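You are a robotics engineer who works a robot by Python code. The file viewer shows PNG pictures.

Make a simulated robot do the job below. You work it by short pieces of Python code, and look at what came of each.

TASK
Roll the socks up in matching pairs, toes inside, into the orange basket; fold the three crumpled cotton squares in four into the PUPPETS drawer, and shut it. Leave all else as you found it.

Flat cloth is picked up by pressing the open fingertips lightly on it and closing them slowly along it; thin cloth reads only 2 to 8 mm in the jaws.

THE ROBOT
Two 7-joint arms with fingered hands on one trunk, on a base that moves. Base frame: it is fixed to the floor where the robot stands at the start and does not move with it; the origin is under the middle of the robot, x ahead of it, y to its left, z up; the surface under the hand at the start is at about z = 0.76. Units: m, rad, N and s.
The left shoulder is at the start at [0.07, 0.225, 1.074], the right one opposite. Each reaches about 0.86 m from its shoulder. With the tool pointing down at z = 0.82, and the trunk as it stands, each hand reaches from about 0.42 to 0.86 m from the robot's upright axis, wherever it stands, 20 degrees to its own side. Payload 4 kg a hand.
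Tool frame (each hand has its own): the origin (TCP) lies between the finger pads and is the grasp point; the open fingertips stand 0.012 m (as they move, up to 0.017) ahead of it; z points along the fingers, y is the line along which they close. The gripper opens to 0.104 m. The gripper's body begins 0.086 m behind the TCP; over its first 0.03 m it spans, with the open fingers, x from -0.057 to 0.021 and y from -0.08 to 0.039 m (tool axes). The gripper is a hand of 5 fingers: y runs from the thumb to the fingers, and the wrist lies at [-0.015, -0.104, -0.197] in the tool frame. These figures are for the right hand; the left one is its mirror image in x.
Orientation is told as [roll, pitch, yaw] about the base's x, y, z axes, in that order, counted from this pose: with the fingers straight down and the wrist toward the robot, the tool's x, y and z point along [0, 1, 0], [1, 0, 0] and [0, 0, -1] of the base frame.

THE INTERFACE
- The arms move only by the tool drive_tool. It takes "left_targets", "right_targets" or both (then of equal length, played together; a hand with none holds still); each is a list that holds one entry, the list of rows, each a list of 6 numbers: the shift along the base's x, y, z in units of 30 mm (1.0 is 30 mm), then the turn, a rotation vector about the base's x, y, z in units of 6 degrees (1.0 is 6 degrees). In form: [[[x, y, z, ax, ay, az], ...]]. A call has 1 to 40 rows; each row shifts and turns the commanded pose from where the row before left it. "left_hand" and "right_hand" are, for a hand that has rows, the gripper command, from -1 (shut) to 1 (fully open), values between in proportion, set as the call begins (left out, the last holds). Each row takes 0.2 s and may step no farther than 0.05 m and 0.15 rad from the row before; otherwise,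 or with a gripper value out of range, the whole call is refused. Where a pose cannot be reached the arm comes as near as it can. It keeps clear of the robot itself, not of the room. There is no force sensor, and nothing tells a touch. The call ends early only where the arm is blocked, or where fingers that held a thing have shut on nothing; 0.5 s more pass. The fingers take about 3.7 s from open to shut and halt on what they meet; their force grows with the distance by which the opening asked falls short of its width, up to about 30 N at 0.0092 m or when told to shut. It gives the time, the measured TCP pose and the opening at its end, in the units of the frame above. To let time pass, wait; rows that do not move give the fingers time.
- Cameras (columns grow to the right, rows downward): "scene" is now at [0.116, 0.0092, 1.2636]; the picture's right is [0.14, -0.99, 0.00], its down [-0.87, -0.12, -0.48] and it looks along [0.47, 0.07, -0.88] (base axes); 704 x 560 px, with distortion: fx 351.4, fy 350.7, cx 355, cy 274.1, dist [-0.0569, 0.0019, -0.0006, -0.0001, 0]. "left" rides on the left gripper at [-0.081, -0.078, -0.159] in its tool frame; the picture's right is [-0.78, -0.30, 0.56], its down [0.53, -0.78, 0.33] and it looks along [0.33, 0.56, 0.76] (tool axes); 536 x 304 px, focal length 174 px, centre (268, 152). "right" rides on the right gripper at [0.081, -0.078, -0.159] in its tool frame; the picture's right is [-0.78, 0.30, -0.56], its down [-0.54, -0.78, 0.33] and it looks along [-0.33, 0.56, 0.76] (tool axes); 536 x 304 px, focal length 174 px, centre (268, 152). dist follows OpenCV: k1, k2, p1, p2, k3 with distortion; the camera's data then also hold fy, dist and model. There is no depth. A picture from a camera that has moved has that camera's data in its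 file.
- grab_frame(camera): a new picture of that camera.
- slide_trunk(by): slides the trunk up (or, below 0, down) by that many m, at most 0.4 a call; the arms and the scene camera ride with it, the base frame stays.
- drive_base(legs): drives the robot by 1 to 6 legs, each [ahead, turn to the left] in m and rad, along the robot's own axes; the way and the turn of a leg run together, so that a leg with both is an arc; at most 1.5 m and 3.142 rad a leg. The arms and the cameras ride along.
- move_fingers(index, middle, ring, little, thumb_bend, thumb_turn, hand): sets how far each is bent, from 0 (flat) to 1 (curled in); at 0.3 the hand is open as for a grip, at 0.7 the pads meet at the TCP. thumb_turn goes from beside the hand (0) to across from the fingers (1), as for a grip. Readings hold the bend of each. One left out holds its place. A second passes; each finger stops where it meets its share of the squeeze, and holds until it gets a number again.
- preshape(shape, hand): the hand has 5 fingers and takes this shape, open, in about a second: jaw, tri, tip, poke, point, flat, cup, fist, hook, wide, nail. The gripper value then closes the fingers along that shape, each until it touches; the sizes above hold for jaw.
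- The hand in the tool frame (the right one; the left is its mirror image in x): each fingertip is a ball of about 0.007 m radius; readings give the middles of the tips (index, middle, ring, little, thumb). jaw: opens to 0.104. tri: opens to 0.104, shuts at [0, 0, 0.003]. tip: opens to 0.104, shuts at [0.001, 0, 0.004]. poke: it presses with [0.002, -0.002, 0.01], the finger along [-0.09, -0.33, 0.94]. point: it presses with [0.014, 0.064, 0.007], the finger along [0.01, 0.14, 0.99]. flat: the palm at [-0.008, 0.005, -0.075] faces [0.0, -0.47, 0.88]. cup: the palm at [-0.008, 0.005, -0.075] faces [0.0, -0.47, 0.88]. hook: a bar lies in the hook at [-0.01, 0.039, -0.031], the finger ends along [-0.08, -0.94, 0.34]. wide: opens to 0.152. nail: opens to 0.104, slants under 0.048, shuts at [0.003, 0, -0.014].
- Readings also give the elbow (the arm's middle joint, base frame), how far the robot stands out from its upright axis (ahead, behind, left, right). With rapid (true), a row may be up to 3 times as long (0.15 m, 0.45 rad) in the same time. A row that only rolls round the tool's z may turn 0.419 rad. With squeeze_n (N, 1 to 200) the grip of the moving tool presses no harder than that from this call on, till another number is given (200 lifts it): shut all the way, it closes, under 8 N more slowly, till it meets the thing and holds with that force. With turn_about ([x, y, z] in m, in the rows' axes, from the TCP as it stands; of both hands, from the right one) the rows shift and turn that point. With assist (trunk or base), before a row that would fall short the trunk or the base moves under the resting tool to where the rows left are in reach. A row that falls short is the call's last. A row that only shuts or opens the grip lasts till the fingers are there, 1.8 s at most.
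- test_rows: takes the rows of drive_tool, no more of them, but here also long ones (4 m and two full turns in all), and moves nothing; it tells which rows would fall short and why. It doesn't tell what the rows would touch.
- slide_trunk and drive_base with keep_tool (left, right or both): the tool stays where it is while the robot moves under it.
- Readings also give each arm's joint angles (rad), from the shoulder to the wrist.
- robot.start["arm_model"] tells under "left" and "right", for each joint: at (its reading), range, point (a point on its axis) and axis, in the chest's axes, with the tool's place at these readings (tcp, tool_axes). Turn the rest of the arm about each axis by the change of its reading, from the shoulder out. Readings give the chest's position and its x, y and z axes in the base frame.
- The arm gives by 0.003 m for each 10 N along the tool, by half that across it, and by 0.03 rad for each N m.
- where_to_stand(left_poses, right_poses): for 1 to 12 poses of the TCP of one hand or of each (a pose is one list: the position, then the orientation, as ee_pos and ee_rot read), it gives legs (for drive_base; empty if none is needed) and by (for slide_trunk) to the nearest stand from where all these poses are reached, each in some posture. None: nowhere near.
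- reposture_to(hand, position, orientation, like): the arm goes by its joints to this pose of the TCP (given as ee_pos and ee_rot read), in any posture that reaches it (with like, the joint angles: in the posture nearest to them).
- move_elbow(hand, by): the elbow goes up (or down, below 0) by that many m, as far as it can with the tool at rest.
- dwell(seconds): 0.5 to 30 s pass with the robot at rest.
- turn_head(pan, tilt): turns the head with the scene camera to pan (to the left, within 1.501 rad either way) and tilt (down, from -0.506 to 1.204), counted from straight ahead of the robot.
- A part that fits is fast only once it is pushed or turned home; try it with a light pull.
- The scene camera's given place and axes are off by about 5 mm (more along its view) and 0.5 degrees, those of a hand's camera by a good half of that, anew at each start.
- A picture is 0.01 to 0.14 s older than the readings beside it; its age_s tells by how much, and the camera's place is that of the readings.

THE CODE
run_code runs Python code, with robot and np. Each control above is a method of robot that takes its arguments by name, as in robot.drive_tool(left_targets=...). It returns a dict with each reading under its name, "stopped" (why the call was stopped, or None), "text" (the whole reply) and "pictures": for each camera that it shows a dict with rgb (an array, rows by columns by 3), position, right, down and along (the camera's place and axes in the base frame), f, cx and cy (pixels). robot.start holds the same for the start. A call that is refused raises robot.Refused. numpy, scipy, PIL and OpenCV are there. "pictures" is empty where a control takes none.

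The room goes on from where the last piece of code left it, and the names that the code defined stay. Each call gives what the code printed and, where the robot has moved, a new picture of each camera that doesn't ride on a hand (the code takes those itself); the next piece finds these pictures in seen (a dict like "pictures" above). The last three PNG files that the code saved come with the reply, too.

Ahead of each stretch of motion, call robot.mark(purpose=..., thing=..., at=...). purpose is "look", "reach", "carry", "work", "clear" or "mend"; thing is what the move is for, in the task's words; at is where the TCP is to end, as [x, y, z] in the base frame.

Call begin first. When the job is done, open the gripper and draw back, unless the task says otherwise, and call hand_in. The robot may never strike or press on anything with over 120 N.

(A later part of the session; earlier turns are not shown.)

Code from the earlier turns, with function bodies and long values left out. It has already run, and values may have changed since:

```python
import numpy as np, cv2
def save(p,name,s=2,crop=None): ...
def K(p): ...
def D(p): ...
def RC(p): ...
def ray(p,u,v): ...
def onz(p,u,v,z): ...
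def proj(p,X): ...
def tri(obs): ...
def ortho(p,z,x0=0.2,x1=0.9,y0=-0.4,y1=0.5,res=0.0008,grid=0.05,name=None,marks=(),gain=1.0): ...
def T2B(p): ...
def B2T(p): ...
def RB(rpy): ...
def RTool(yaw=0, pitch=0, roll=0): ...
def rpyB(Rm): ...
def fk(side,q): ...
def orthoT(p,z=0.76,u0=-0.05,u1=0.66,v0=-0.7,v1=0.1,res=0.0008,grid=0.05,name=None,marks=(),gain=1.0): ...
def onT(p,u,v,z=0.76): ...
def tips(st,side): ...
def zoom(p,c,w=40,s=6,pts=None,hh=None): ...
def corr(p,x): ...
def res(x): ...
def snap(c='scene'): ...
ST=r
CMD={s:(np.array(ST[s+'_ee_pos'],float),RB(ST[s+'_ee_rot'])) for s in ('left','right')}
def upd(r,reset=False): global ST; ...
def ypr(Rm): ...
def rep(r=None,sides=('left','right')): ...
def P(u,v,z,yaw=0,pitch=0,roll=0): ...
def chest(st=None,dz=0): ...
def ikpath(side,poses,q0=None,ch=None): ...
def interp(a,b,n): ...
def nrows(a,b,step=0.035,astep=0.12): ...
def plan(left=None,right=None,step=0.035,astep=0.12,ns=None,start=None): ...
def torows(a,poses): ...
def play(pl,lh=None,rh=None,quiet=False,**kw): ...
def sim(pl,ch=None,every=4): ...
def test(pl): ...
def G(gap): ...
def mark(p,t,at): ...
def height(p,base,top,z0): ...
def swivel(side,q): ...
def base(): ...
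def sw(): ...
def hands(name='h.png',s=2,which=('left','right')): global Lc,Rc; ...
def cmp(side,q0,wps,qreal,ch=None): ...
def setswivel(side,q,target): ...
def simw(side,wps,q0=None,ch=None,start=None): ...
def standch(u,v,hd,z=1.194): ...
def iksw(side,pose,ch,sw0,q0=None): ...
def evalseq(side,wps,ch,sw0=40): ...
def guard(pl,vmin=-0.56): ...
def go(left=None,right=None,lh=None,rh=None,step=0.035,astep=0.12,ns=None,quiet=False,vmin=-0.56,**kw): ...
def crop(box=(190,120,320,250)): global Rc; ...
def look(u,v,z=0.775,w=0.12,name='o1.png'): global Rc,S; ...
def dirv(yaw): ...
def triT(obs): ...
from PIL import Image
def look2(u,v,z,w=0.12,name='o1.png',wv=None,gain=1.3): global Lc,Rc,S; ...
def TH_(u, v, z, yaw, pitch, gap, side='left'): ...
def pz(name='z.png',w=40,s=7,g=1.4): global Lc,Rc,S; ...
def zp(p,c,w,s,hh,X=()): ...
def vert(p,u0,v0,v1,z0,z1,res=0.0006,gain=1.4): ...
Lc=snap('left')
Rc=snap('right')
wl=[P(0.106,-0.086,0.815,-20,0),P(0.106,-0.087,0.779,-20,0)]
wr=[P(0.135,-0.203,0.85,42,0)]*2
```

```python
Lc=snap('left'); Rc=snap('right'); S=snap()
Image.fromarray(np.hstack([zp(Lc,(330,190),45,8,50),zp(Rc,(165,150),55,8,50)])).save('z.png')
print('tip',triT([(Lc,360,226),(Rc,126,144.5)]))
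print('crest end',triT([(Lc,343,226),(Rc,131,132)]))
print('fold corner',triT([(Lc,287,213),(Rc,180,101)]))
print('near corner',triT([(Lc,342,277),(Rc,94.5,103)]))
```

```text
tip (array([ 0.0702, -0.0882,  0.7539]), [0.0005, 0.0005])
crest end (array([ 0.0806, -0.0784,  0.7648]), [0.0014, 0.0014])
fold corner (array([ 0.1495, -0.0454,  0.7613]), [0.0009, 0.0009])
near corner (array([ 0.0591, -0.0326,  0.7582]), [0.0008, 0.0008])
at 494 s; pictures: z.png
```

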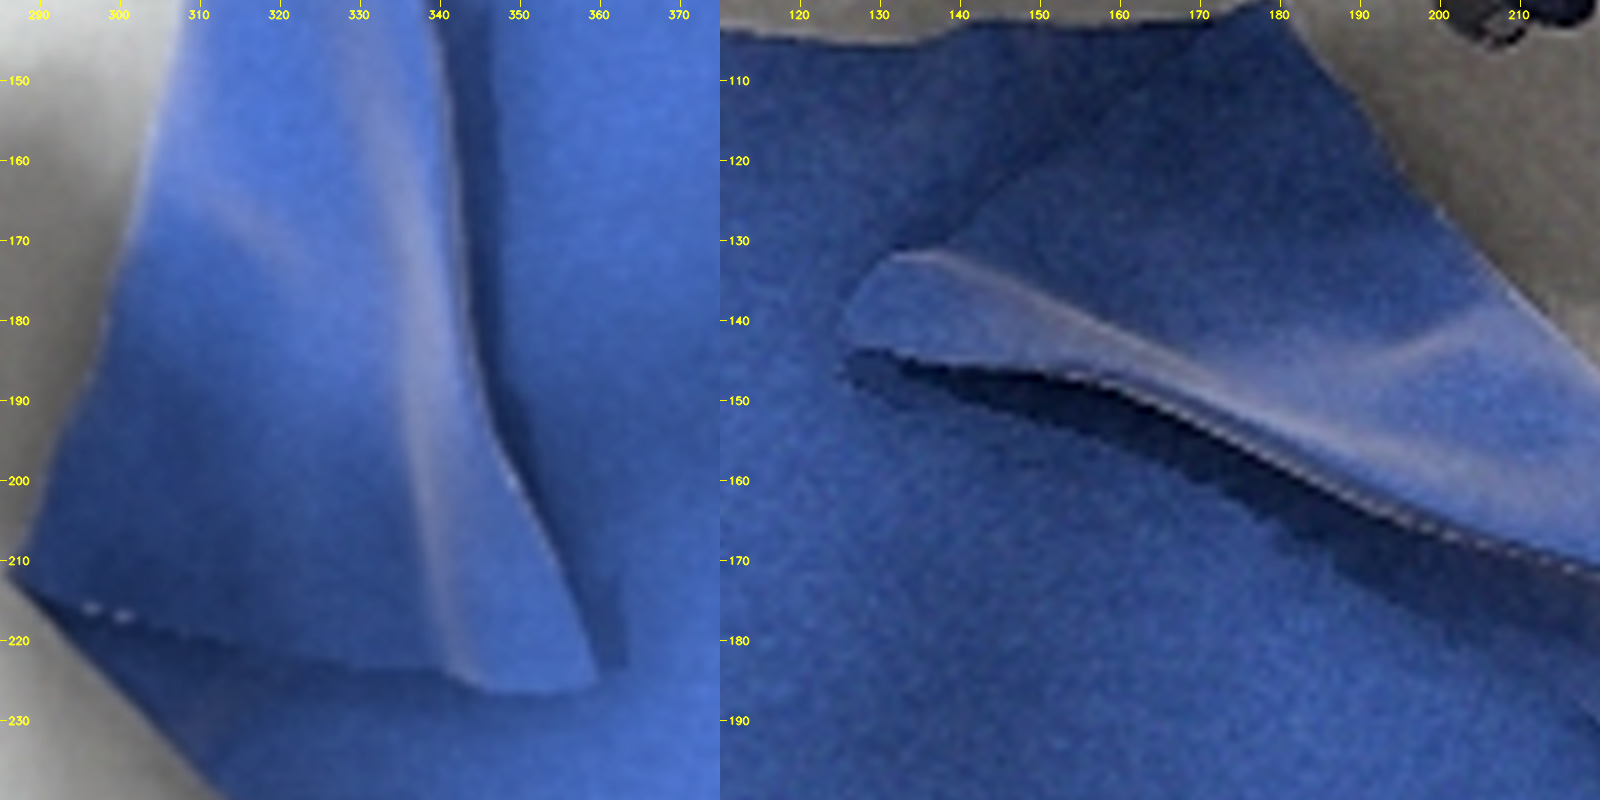

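```python
pin=TH_(0.069,-0.0445,0.7765,-20,10,0.042)
r0=CMD['right']
go([TH_(0.072,-0.046,0.815,-22,10,0.042),pin],[r0,r0],lh=G(0.042),ns=[5,4],quiet=True)
go([pin]*3,[P(0.21,-0.2,0.84,32,0),P(0.255,-0.195,0.815,30,0),P(0.268,-0.195,0.79,30,0)],step=0.016)
look2(0.16,-0.16,0.762,0.16,wv=0.17,gain=1.5); hands()
```

```text
left T [ 0.0963 -0.0548  0.7772] ypr [-19.9   9.7  -0.2] err [ 1.5 -0.9  0.7] gap 0.0421 elb [-0.21   0.241  1.043] q [0.41, 0.344, -1.117, 1.419, -0.122, -0.728, 0.958]
right T [ 0.269  -0.1941  0.7907] ypr [30.3  0.   0.3] err [1.  0.9 0.7] gap 0.0 elb [-0.093 -0.303  1.115] q [0.812, 0.024, -0.461, 0.435, 0.737, -0.627, -0.586]
t 500.9 chest [-0.1674, 0.1387, 1.3298]
at 501 s; pictures: scene, o1.png, h.png
```

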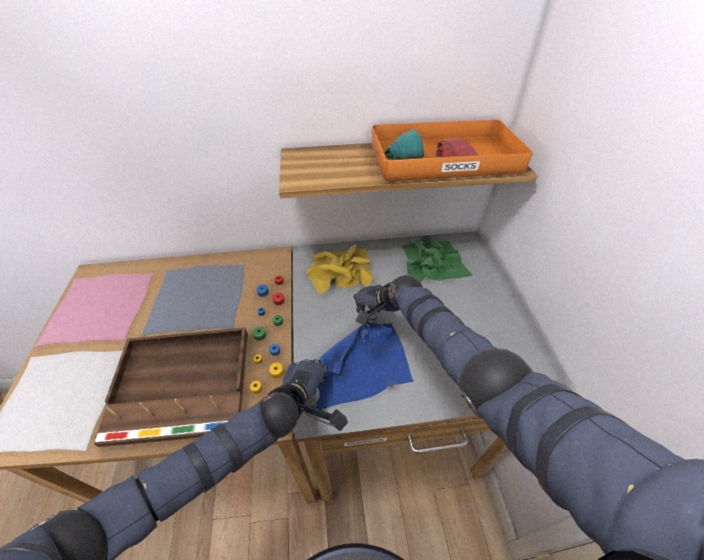

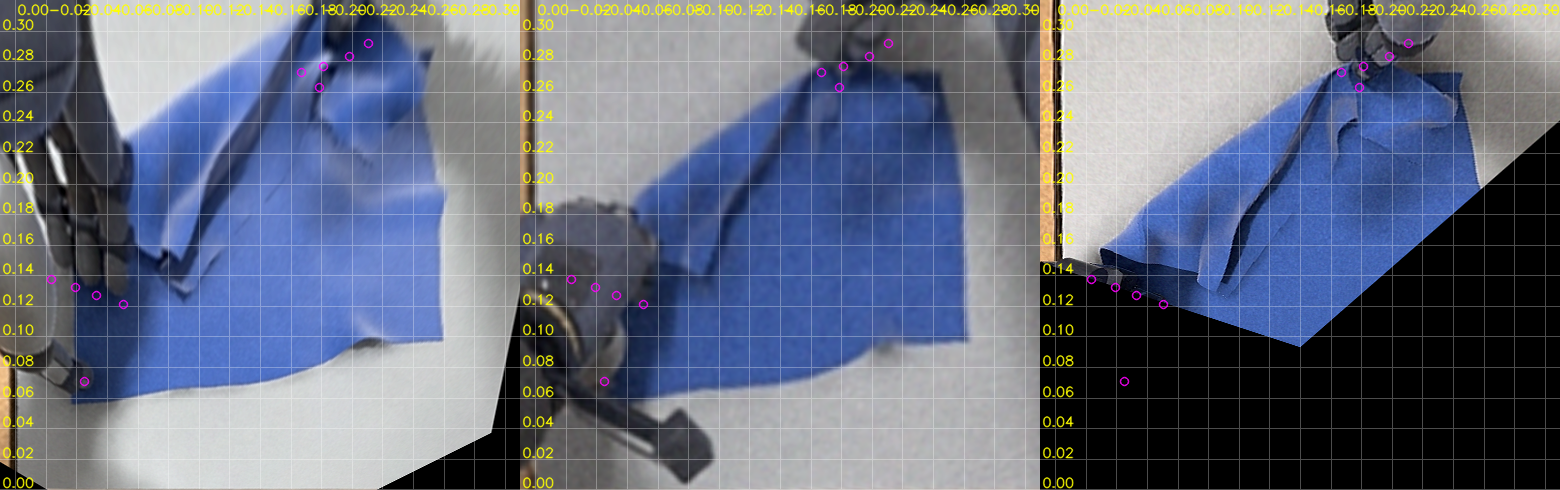

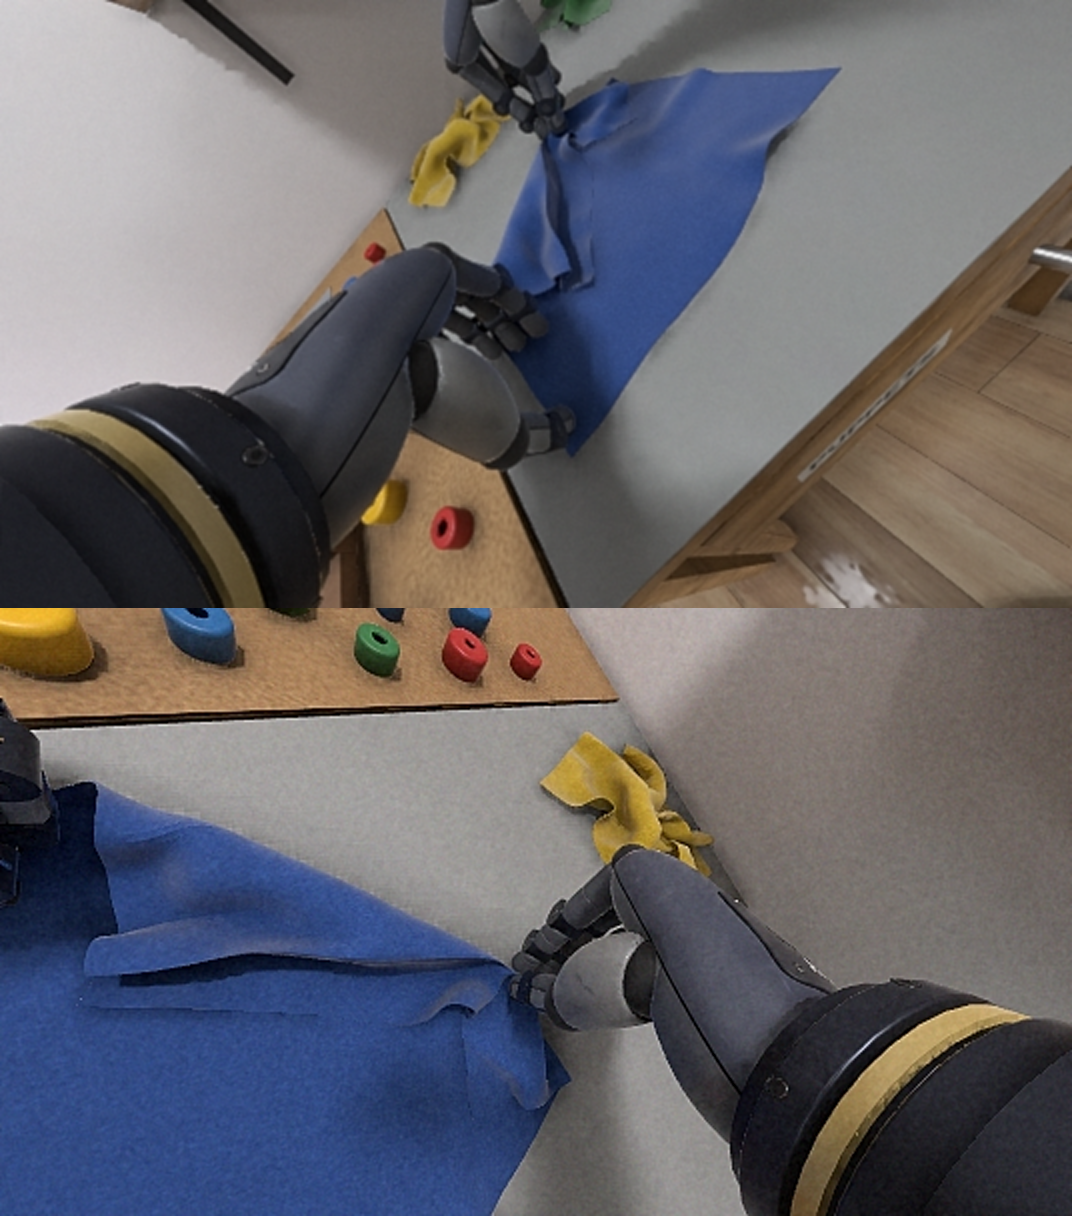

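```python
r0=CMD['right']
go(right=[r0,P(0.255,-0.197,0.825,30,0),P(0.15,-0.255,0.815,22,0),TH_(0.110,-0.269,0.79,20,0,0.042)],rh=G(0.042),ns=[3,3,0,0],step=0.03)
look2(0.13,-0.16,0.760,0.10,wv=0.16,gain=1.5)
```

```text
right T [ 0.1373 -0.2598  0.7904] ypr [20.  -0.1  0.1] err [ 0.5 -0.5  0.4] gap 0.0398 elb [-0.25  -0.398  1.027] q [0.244, 0.312, -0.403, 1.384, 0.408, -0.86, -0.045]
t 504.9 chest [-0.1675, 0.1383, 1.3298]
at 505 s; pictures: scene, o1.png
```

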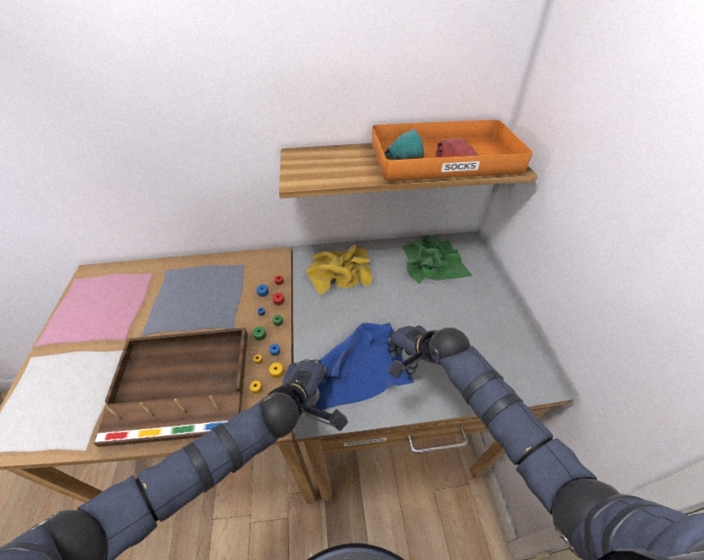

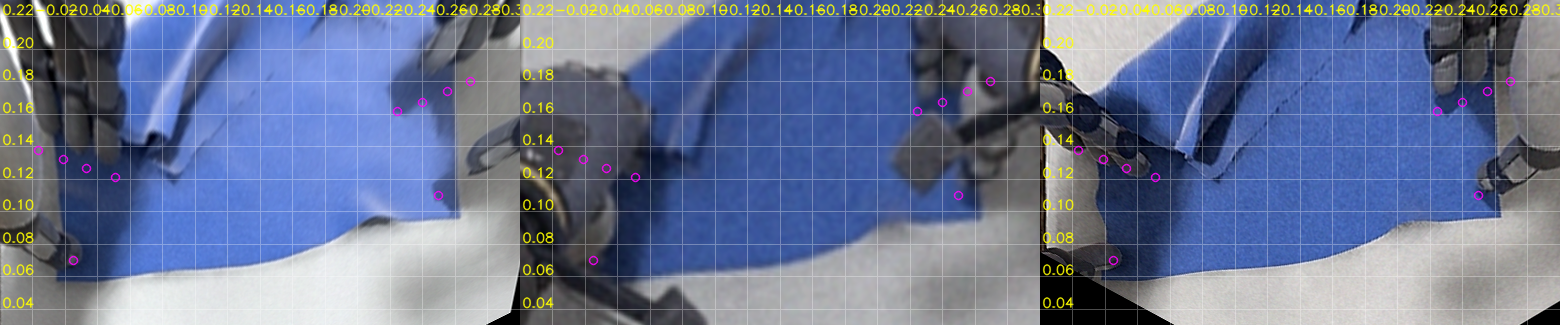

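```python
lp=TH_(0.070,-0.046,0.7703,-20,0,0.042); rp=TH_(0.110,-0.269,0.7703,20,0,0.042)
go([lp],[rp],ns=[4])
go([lp],[rp],lh=-1,rh=-1,ns=[8],squeeze_n=15)
print(ST['left_fingertips'],ST['right_fingertips'])
go([P(0.10,-0.057,0.79,-20,0),P(0.125,-0.06,0.83,-22,0)],[P(0.137,-0.258,0.79,20,0),P(0.145,-0.255,0.83,22,0)],step=[0.008,0.015])
pz(); hands()
```

```text
left T [ 0.0978 -0.0571  0.7722] ypr [-20.    0.1   0.1] err [ 1.  -1.4  1.9] gap 0.0424 elb [-0.176  0.229  1.057] q [0.529, 0.311, -1.185, 1.349, 0.141, -0.84, 0.84]
right T [ 0.1384 -0.2588  0.7728] ypr [20.1 -0.1  0.1] err [1.7 0.5 2.5] gap 0.04 elb [-0.247 -0.393  1.027] q [0.255, 0.297, -0.414, 1.312, 0.414, -0.805, -0.066]
t 506.2 chest [-0.1682, 0.1383, 1.3296]
left T [ 0.0975 -0.0574  0.7726] ypr [-20.    0.1   0. ] err [ 0.7 -1.6  2.3] gap 0.0 elb [-0.176  0.229  1.057] q [0.529, 0.311, -1.185, 1.351, 0.145, -0.841, 0.84]
right T [ 0.1385 -0.2587  0.7731] ypr [20.1  0.1  0.1] err [1.7 0.6 2.8] gap 0.0 elb [-0.248 -0.394  1.027] q [0.253, 0.297, -0.414, 1.314, 0.414, -0.803, -0.066]
t 509.7 chest [-0.1683, 0.1381, 1.3296]
[[-0.0057, 0.004, 0.0051], [0.0099, 0.0039, 0.0038], [0.027, -0.0005, 0.0004], [0.0426, 0.0017, -0.0114], [0.001, -0.0102, 0.0044]] [[0.0063, 0.004, 0.0041], [-0.0106, 0.004, 0.0042], [-0.027, 0.0009, 0.0016], [-0.044, 0.0011, -0.0123], [-0.0003, -0.0053, 0.0046]]
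left T [ 0.1259 -0.0614  0.8307] ypr [-21.8  -0.    0. ] err [ 0.9 -1.4  0.7] gap 0.0 elb [-0.152  0.236  1.076] q [0.625, 0.33, -1.157, 1.436, 0.281, -0.946, 0.74]
right T [ 0.1464 -0.2552  0.8309] ypr [22.  -0.2  0. ] err [ 1.4 -0.2  0.9] gap 0.0 elb [-0.24  -0.405  1.033] q [0.284, 0.337, -0.407, 1.475, 0.44, -0.972, -0.045]
t 511.6 chest [-0.1671, 0.1383, 1.3295]
at 512 s; pictures: scene, z.png, h.png
```

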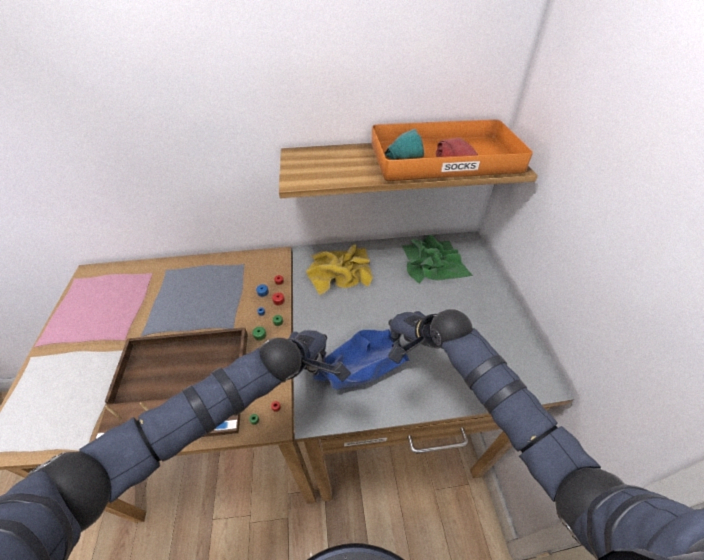

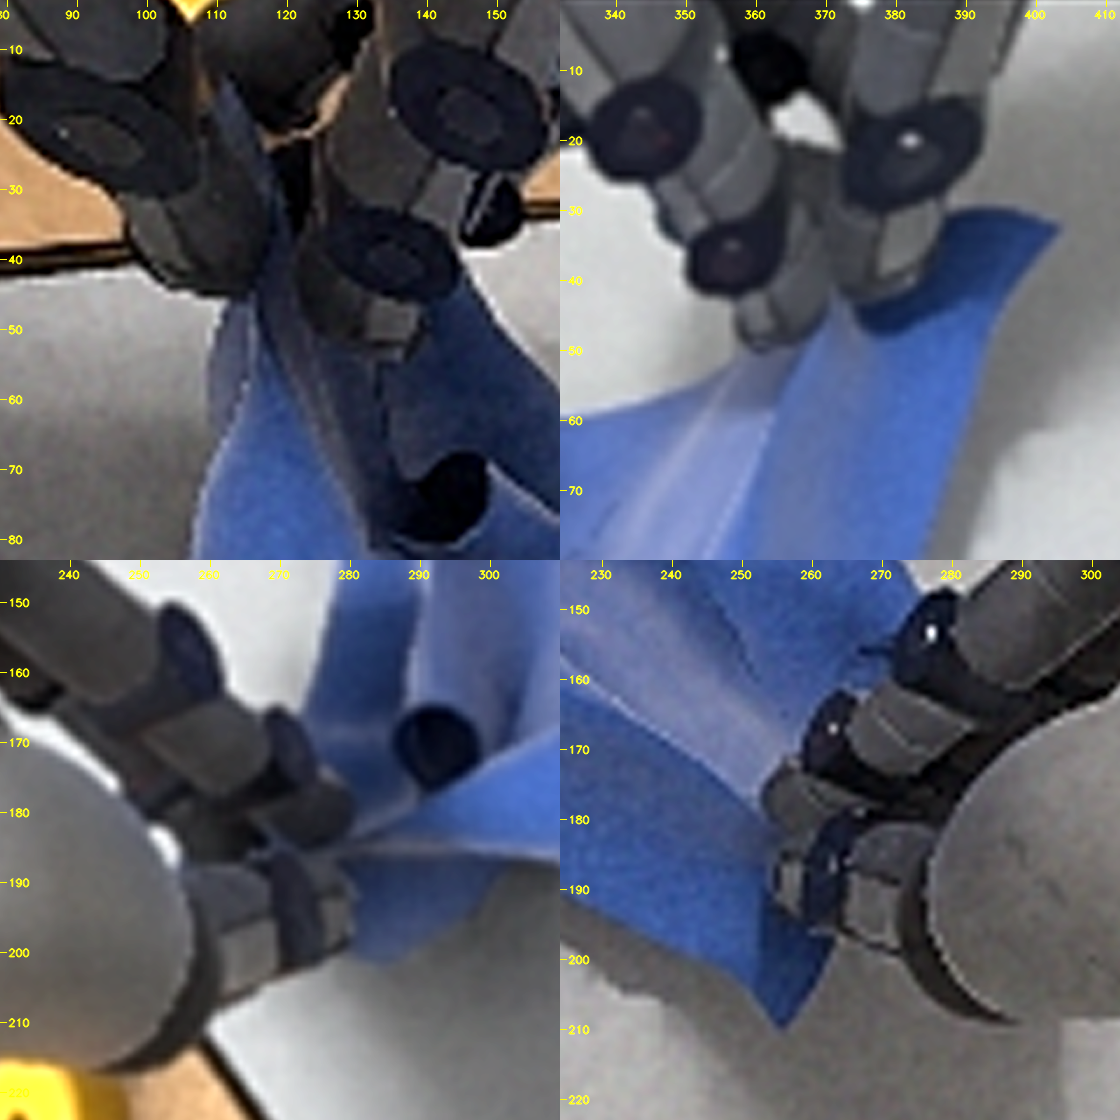

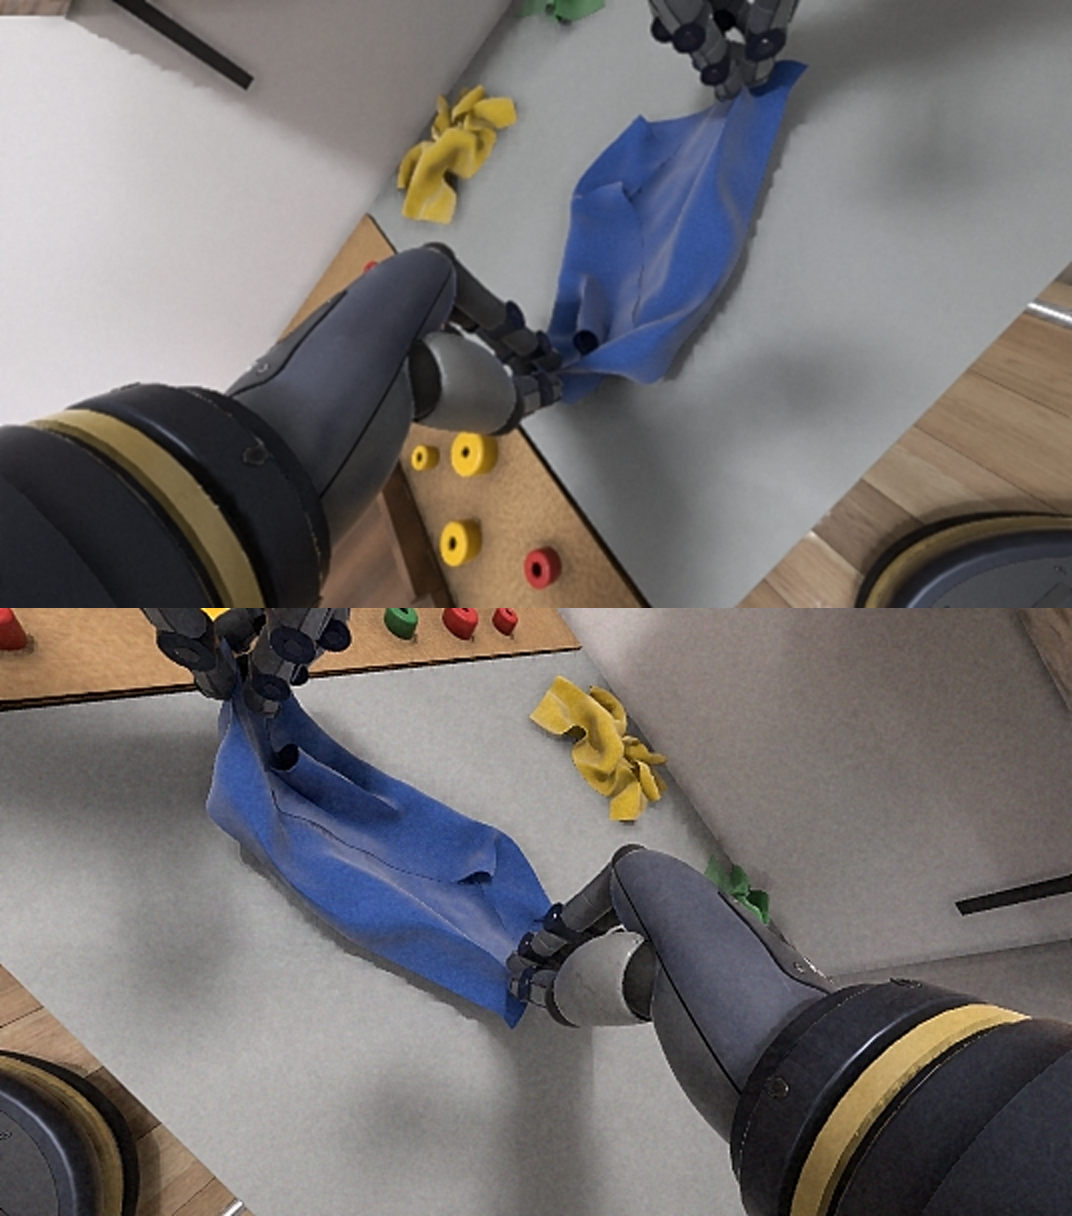

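```python
go([P(0.19,-0.058,0.91,-22,2),P(0.26,-0.056,0.98,-22,4),P(0.305,-0.056,1.0,-22,5)],[P(0.195,-0.258,0.91,22,2),P(0.26,-0.262,0.98,22,4),P(0.305,-0.262,1.0,22,5)],step=[0.025,0.025,0.015])
pz(); hands()
Image.fromarray(np.hstack([vert(p,0.313,-0.32,0.02,0.74,1.04,0.0007) for p in (Lc,S,Rc)])).save('o1.png')
```

```text
left T [ 0.3065 -0.0568  1.0007] ypr [-22.2   4.7  -0.1] err [ 1.5 -0.8  0.7] gap 0.0 elb [-0.051  0.185  1.181] q [1.073, 0.171, -1.04, 1.004, 0.691, -0.941, 0.361]
right T [ 0.3058 -0.2614  1.0001] ypr [22.1  4.9 -0.1] err [0.8 0.6 0.1] gap 0.0 elb [-0.099 -0.38   1.122] q [0.815, 0.255, -0.382, 1.131, 0.579, -1.121, -0.169]
t 514.7 chest [-0.1669, 0.1383, 1.3286]
at 516 s; pictures: scene, z.png, h.png, o1.png
```

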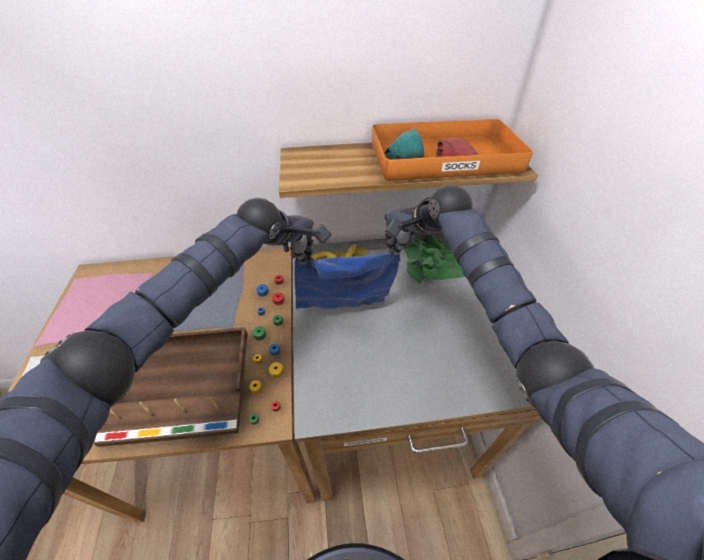

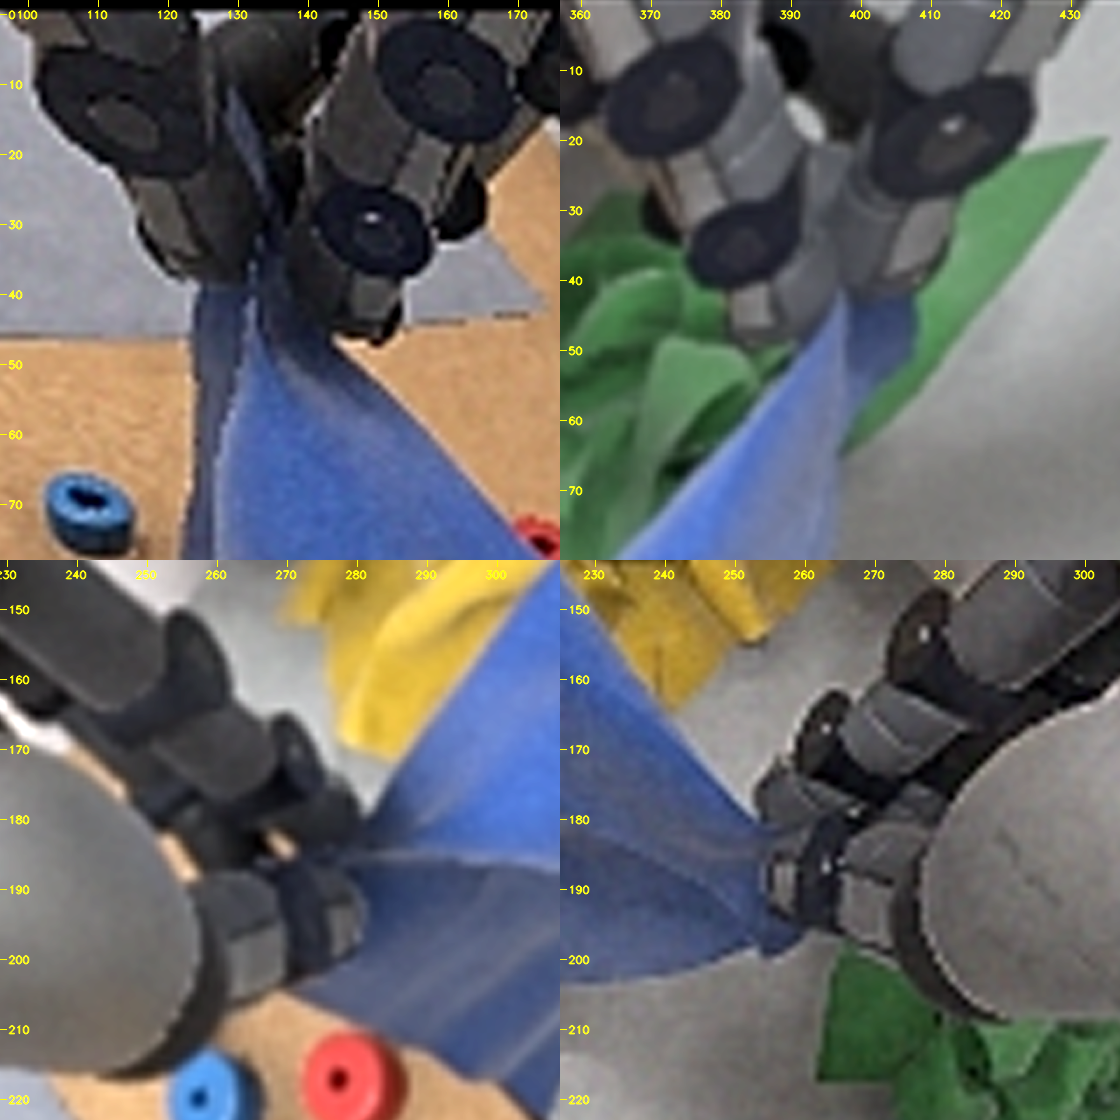

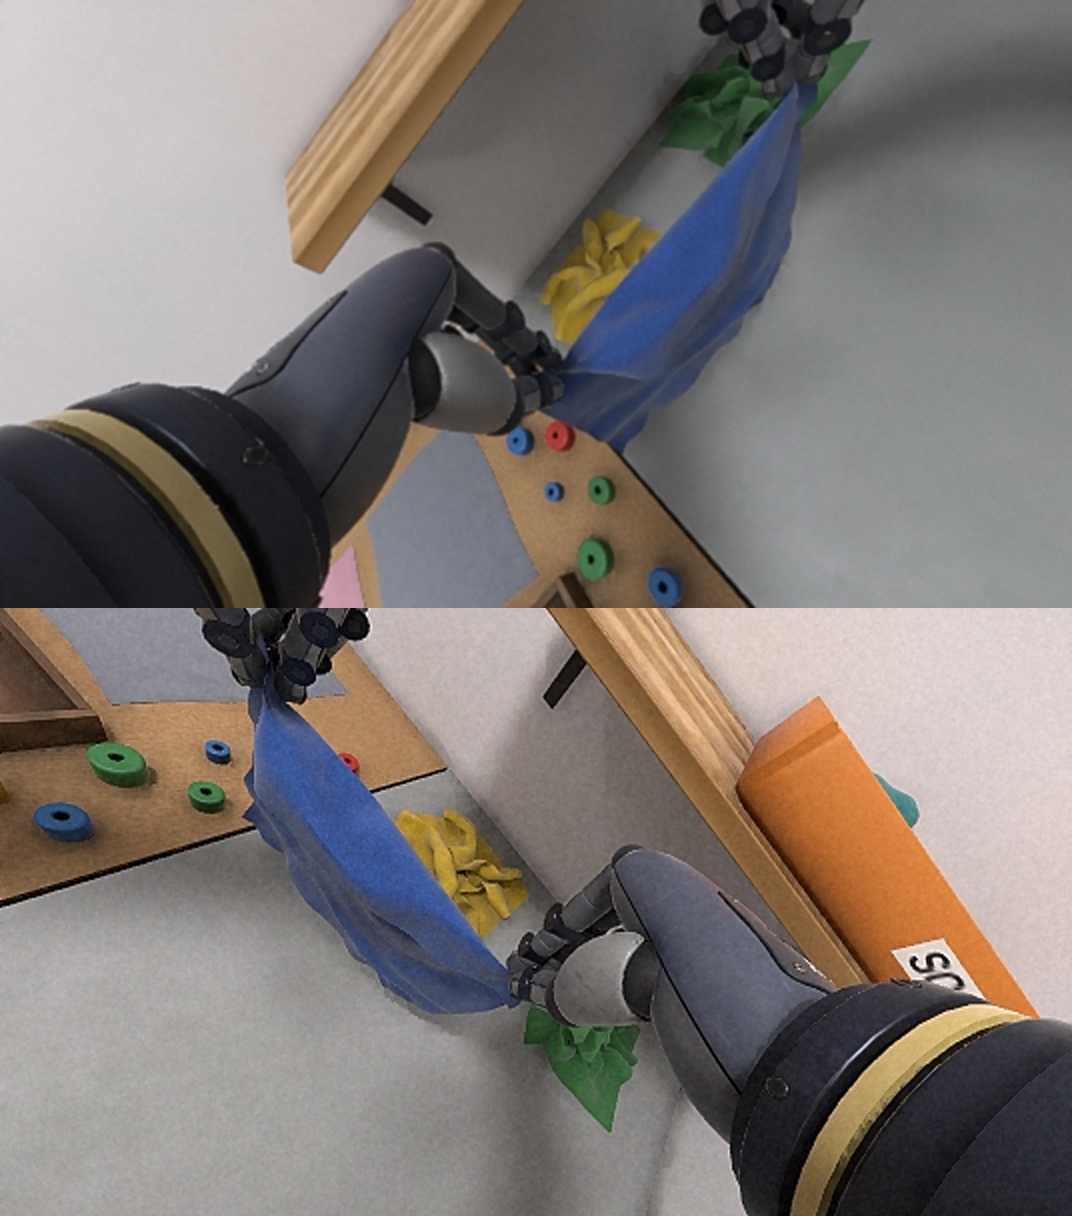

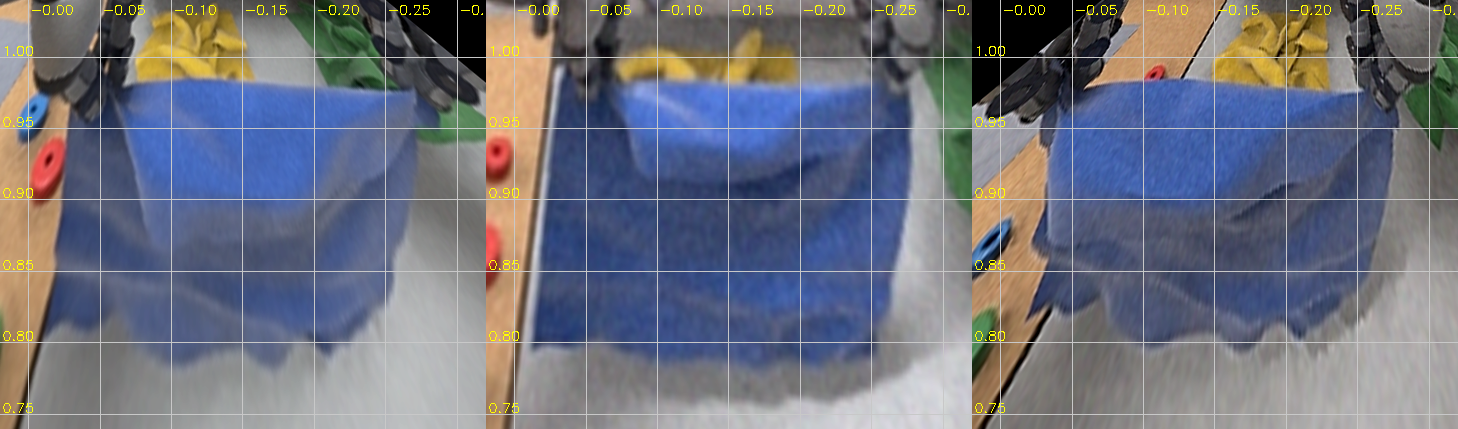

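```python
pts=[(0.297,0.972,4),(0.245,0.905,4),(0.18,0.86,4),(0.118,0.835,4),(0.102,0.805,4),(0.094,0.783,4)]
wl=[P(u,-0.071,z,-22,p) for u,z,p in pts]; wr=[P(u,-0.276,z,22,p) for u,z,p in pts]
mark('work','blue cotton square',wr[-1])
go(wl,wr,step=[0.016,0.02,0.02,0.018,0.013,0.01])
look2(0.18,-0.17,0.760,0.16,wv=0.17,gain=1.4); hands()
```

```text
left T [ 0.0951 -0.0714  0.7829] ypr [-22.3   4.    0.2] err [ 1.1 -0.4 -0.1] gap 0.0 elb [-0.186  0.229  1.051] q [0.49, 0.311, -1.162, 1.401, 0.058, -0.815, 0.841]
right T [ 0.0947 -0.2754  0.7834] ypr [22.1  3.8 -0.1] err [0.7 0.6 0.4] gap 0.0 elb [-0.303 -0.421  1.023] q [0.079, 0.386, -0.363, 1.525, 0.454, -0.759, -0.099]
t 521.3 chest [-0.1673, 0.1384, 1.3293]
at 521 s; pictures: scene, o1.png, h.png
```

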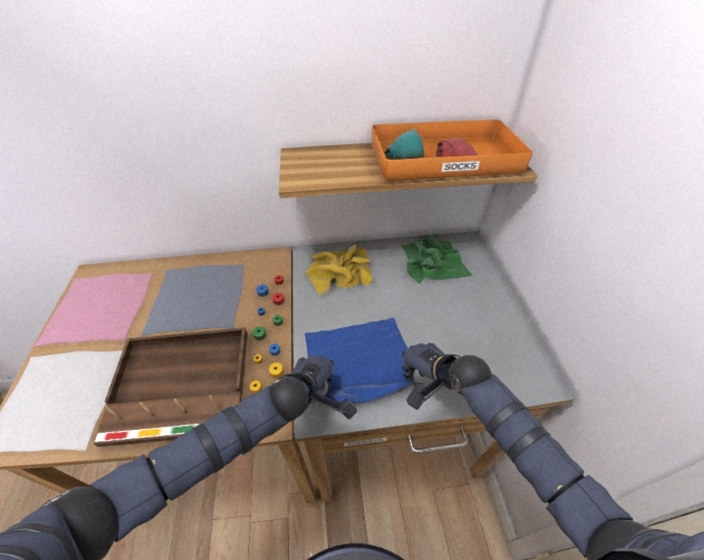

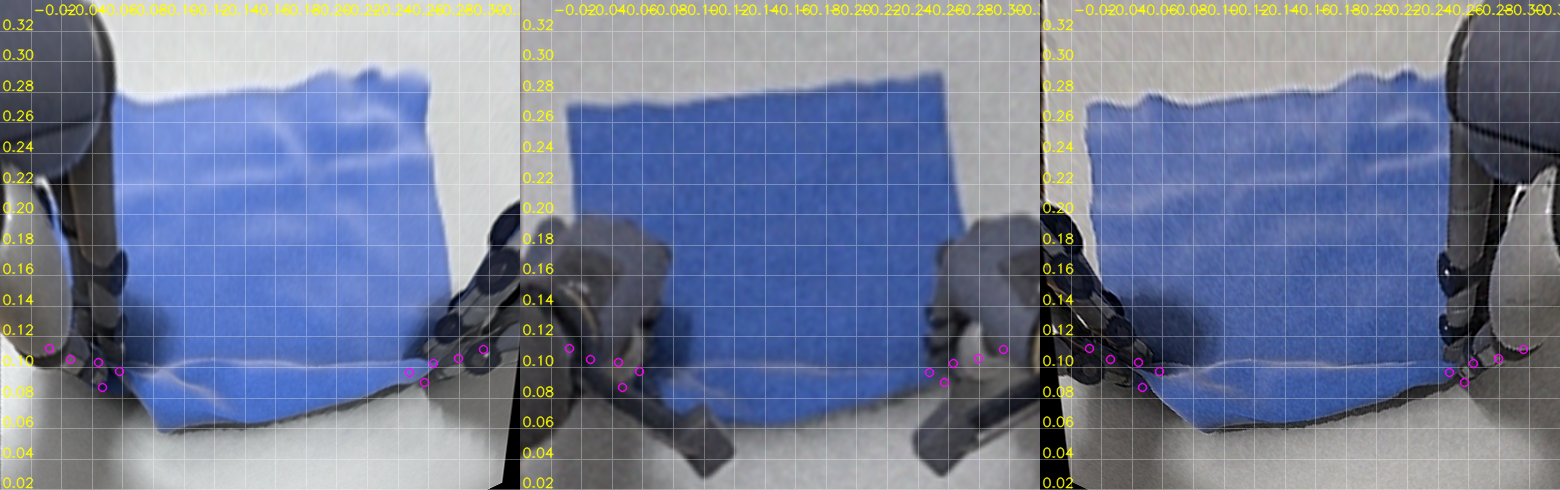

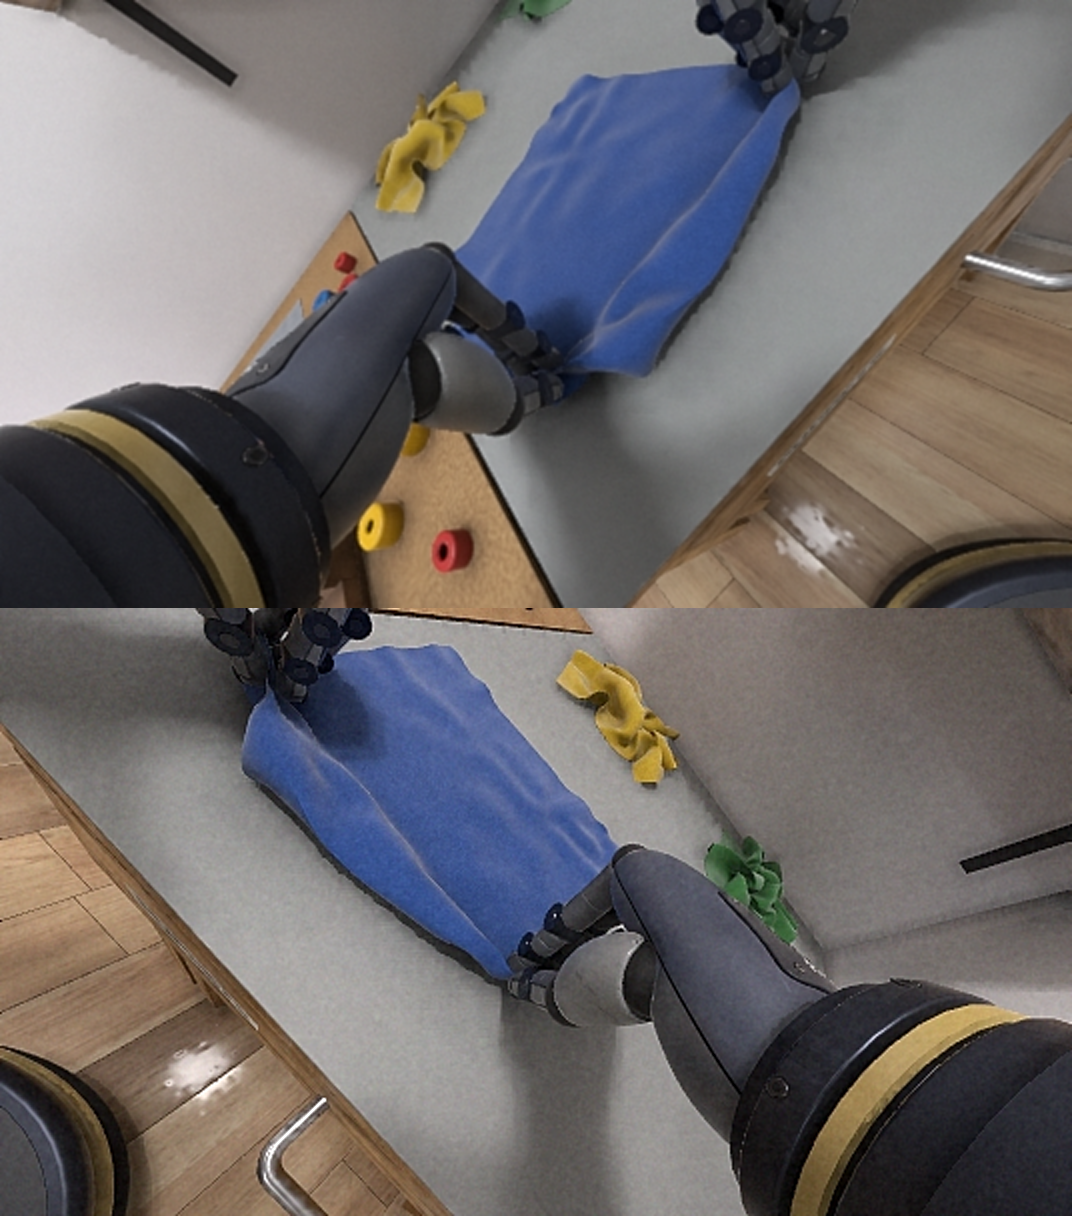

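```python
l0,r0=CMD['left'],CMD['right']
wl=[P(0.092,-0.07,0.785,-22,3),P(0.098,-0.07,0.812,-18,1),P(0.147,-0.067,0.805,-7,0)]; wr=[P(0.092,-0.277,0.785,22,3),P(0.10,-0.275,0.812,20,1),P(0.167,-0.269,0.805,16,0)]
test(plan(wl+[P(0.147,-0.067,0.771,-7,0),P(0.147,-0.072,0.771,-7,0)],wr+[P(0.167,-0.269,0.771,16,0),P(0.167,-0.264,0.771,16,0)],0.02))
mark('reach','blue cotton square',P(0.167,-0.269,0.771))
go(wl,wr,lh=G(0.044),rh=G(0.044),ns=[4,3,4])
look2(0.17,-0.17,0.760,0.15,wv=0.17,gain=1.4); hands()
```

```text
every row is in reach
left T [ 0.148  -0.0682  0.8059] ypr [-6.8 -0.2  0. ] err [ 1.  -1.2  0.9] gap 0.0426 elb [-0.155  0.188  1.062] q [0.586, 0.18, -1.079, 1.25, 0.086, -1.005, 0.949]
right T [ 0.1672 -0.2689  0.806 ] ypr [16.1  0.2  0.1] err [0.2 0.1 1. ] gap 0.0432 elb [-0.23  -0.388  1.031] q [0.311, 0.276, -0.361, 1.328, 0.372, -0.892, -0.019]
t 524.1 chest [-0.1679, 0.1381, 1.3292]
at 524 s; pictures: scene, o1.png, h.png
```

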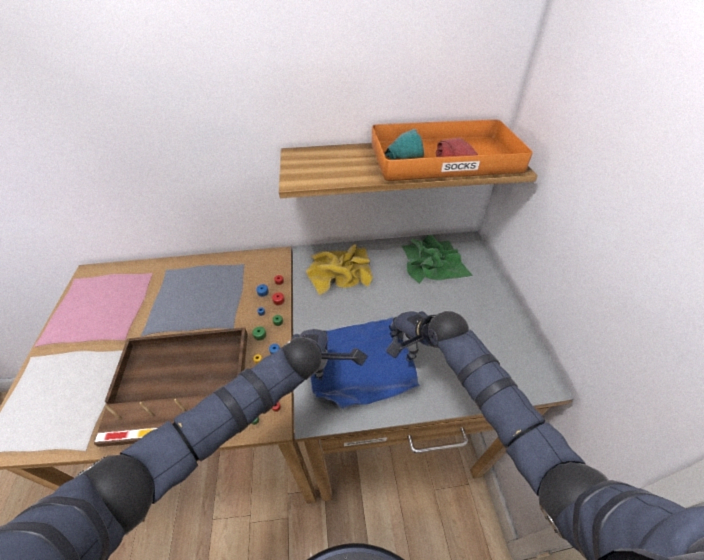

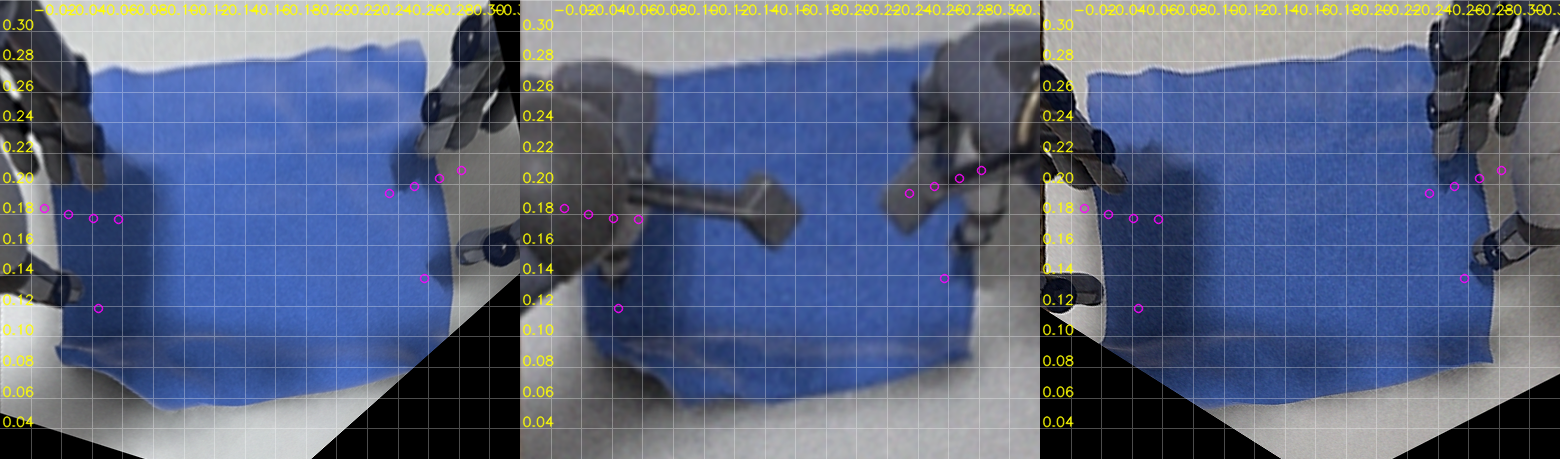

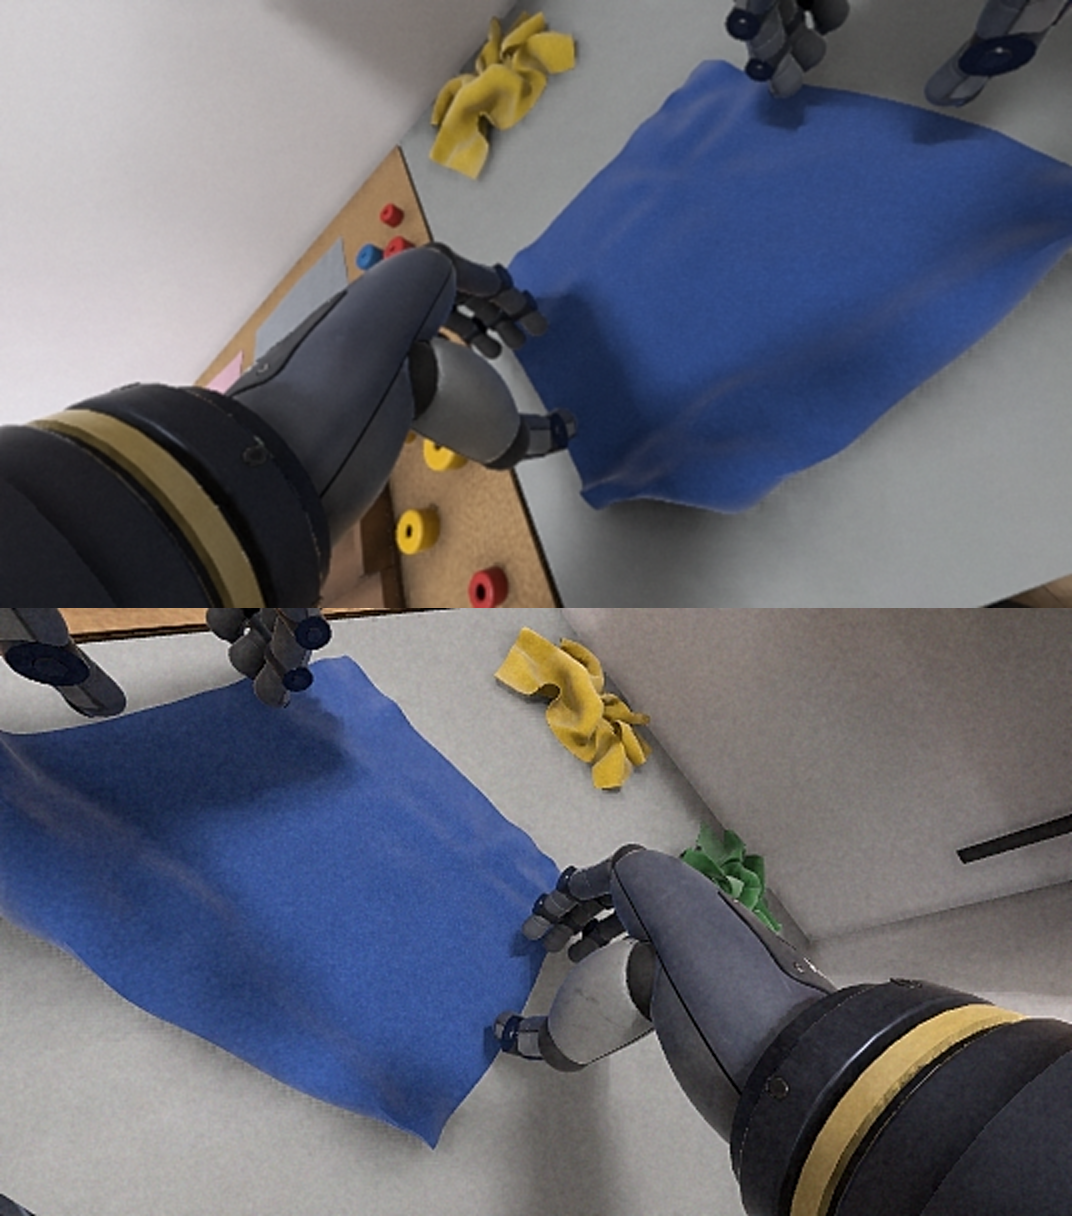

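```python
go([P(0.146,-0.066,0.785,-7,0),P(0.146,-0.066,0.7702,-7,0)],[P(0.1635,-0.268,0.785,16,0),P(0.1635,-0.268,0.7702,16,0)],ns=[2,3])
mark('work','blue cotton square',P(0.17,-0.265,0.92))
go([P(0.146,-0.070,0.7702,-7,0)],[P(0.1635,-0.264,0.7702,16,0)],lh=-1,rh=-1,ns=[8],squeeze_n=15)
print(ST['left_fingertips'],ST['right_fingertips'])
hands('h0.png')
go([P(0.147,-0.070,0.79,-8,0),P(0.155,-0.069,0.86,-11,3),P(0.165,-0.068,0.925,-13,6)],[P(0.163,-0.264,0.79,16,0),P(0.165,-0.265,0.86,14,3),P(0.168,-0.265,0.925,13,6)],step=[0.008,0.018,0.018])
hands()
Image.fromarray(np.hstack([vert(p,0.165,-0.32,0.02,0.74,0.97,0.0007) for p in (Lc,snap(),Rc)])).save('o1.png')
```

```text
left T [ 0.1473 -0.0672  0.7725] ypr [-6.9 -0.   0. ] err [ 1.3 -1.2  2.3] gap 0.0426 elb [-0.16   0.176  1.057] q [0.565, 0.145, -1.082, 1.127, 0.044, -0.901, 0.967]
right T [ 0.1648 -0.268   0.7726] ypr [16.1  0.3  0.1] err [1.3 0.  2.4] gap 0.0434 elb [-0.229 -0.38   1.029] q [0.311, 0.255, -0.374, 1.216, 0.375, -0.787, -0.047]
t 525.5 chest [-0.1681, 0.1383, 1.3293]
left T [ 0.1474 -0.0711  0.7729] ypr [-6.9 -0.   0.1] err [ 1.4 -1.1  2.7] gap 0.0 elb [-0.159  0.172  1.057] q [0.567, 0.134, -1.082, 1.121, 0.037, -0.904, 0.969]
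right T [ 0.1645 -0.2641  0.7731] ypr [16.1  0.3  0.1] err [ 1.  -0.1  2.9] gap 0.0 elb [-0.229 -0.377  1.029] q [0.311, 0.248, -0.374, 1.22, 0.363, -0.789, -0.04]
t 529.4 chest [-0.1681, 0.1381, 1.3292]
[[-0.0083, -0.0013, 0.0034], [0.0128, 0.0046, 0.0047], [0.027, 0.0, -0.0002], [0.0429, 0.0023, -0.0127], [0.0051, -0.0064, 0.004]] [[0.0077, 0.0026, 0.0047], [-0.012, 0.0031, 0.0045], [-0.0277, -0.0001, 0.0003], [-0.0424, 0.0013, -0.012], [-0.0005, -0.0064, 0.0039]]
left T [ 0.1659 -0.0689  0.9251] ypr [-12.9   5.7   0. ] err [ 0.9 -0.9  0.1] gap 0.0 elb [-0.132  0.225  1.088] q [0.691, 0.293, -1.049, 1.569, 0.195, -1.166, 0.846]
right T [ 0.1689 -0.2647  0.926 ] ypr [13.  6.  0.] err [0.9 0.3 1. ] gap 0.0 elb [-0.236 -0.396  1.03 ] q [0.291, 0.298, -0.283, 1.705, 0.305, -1.148, 0.101]
t 532.3 chest [-0.1672, 0.1384, 1.3286]
at 533 s; pictures: scene, h0.png, h.png, o1.png
```

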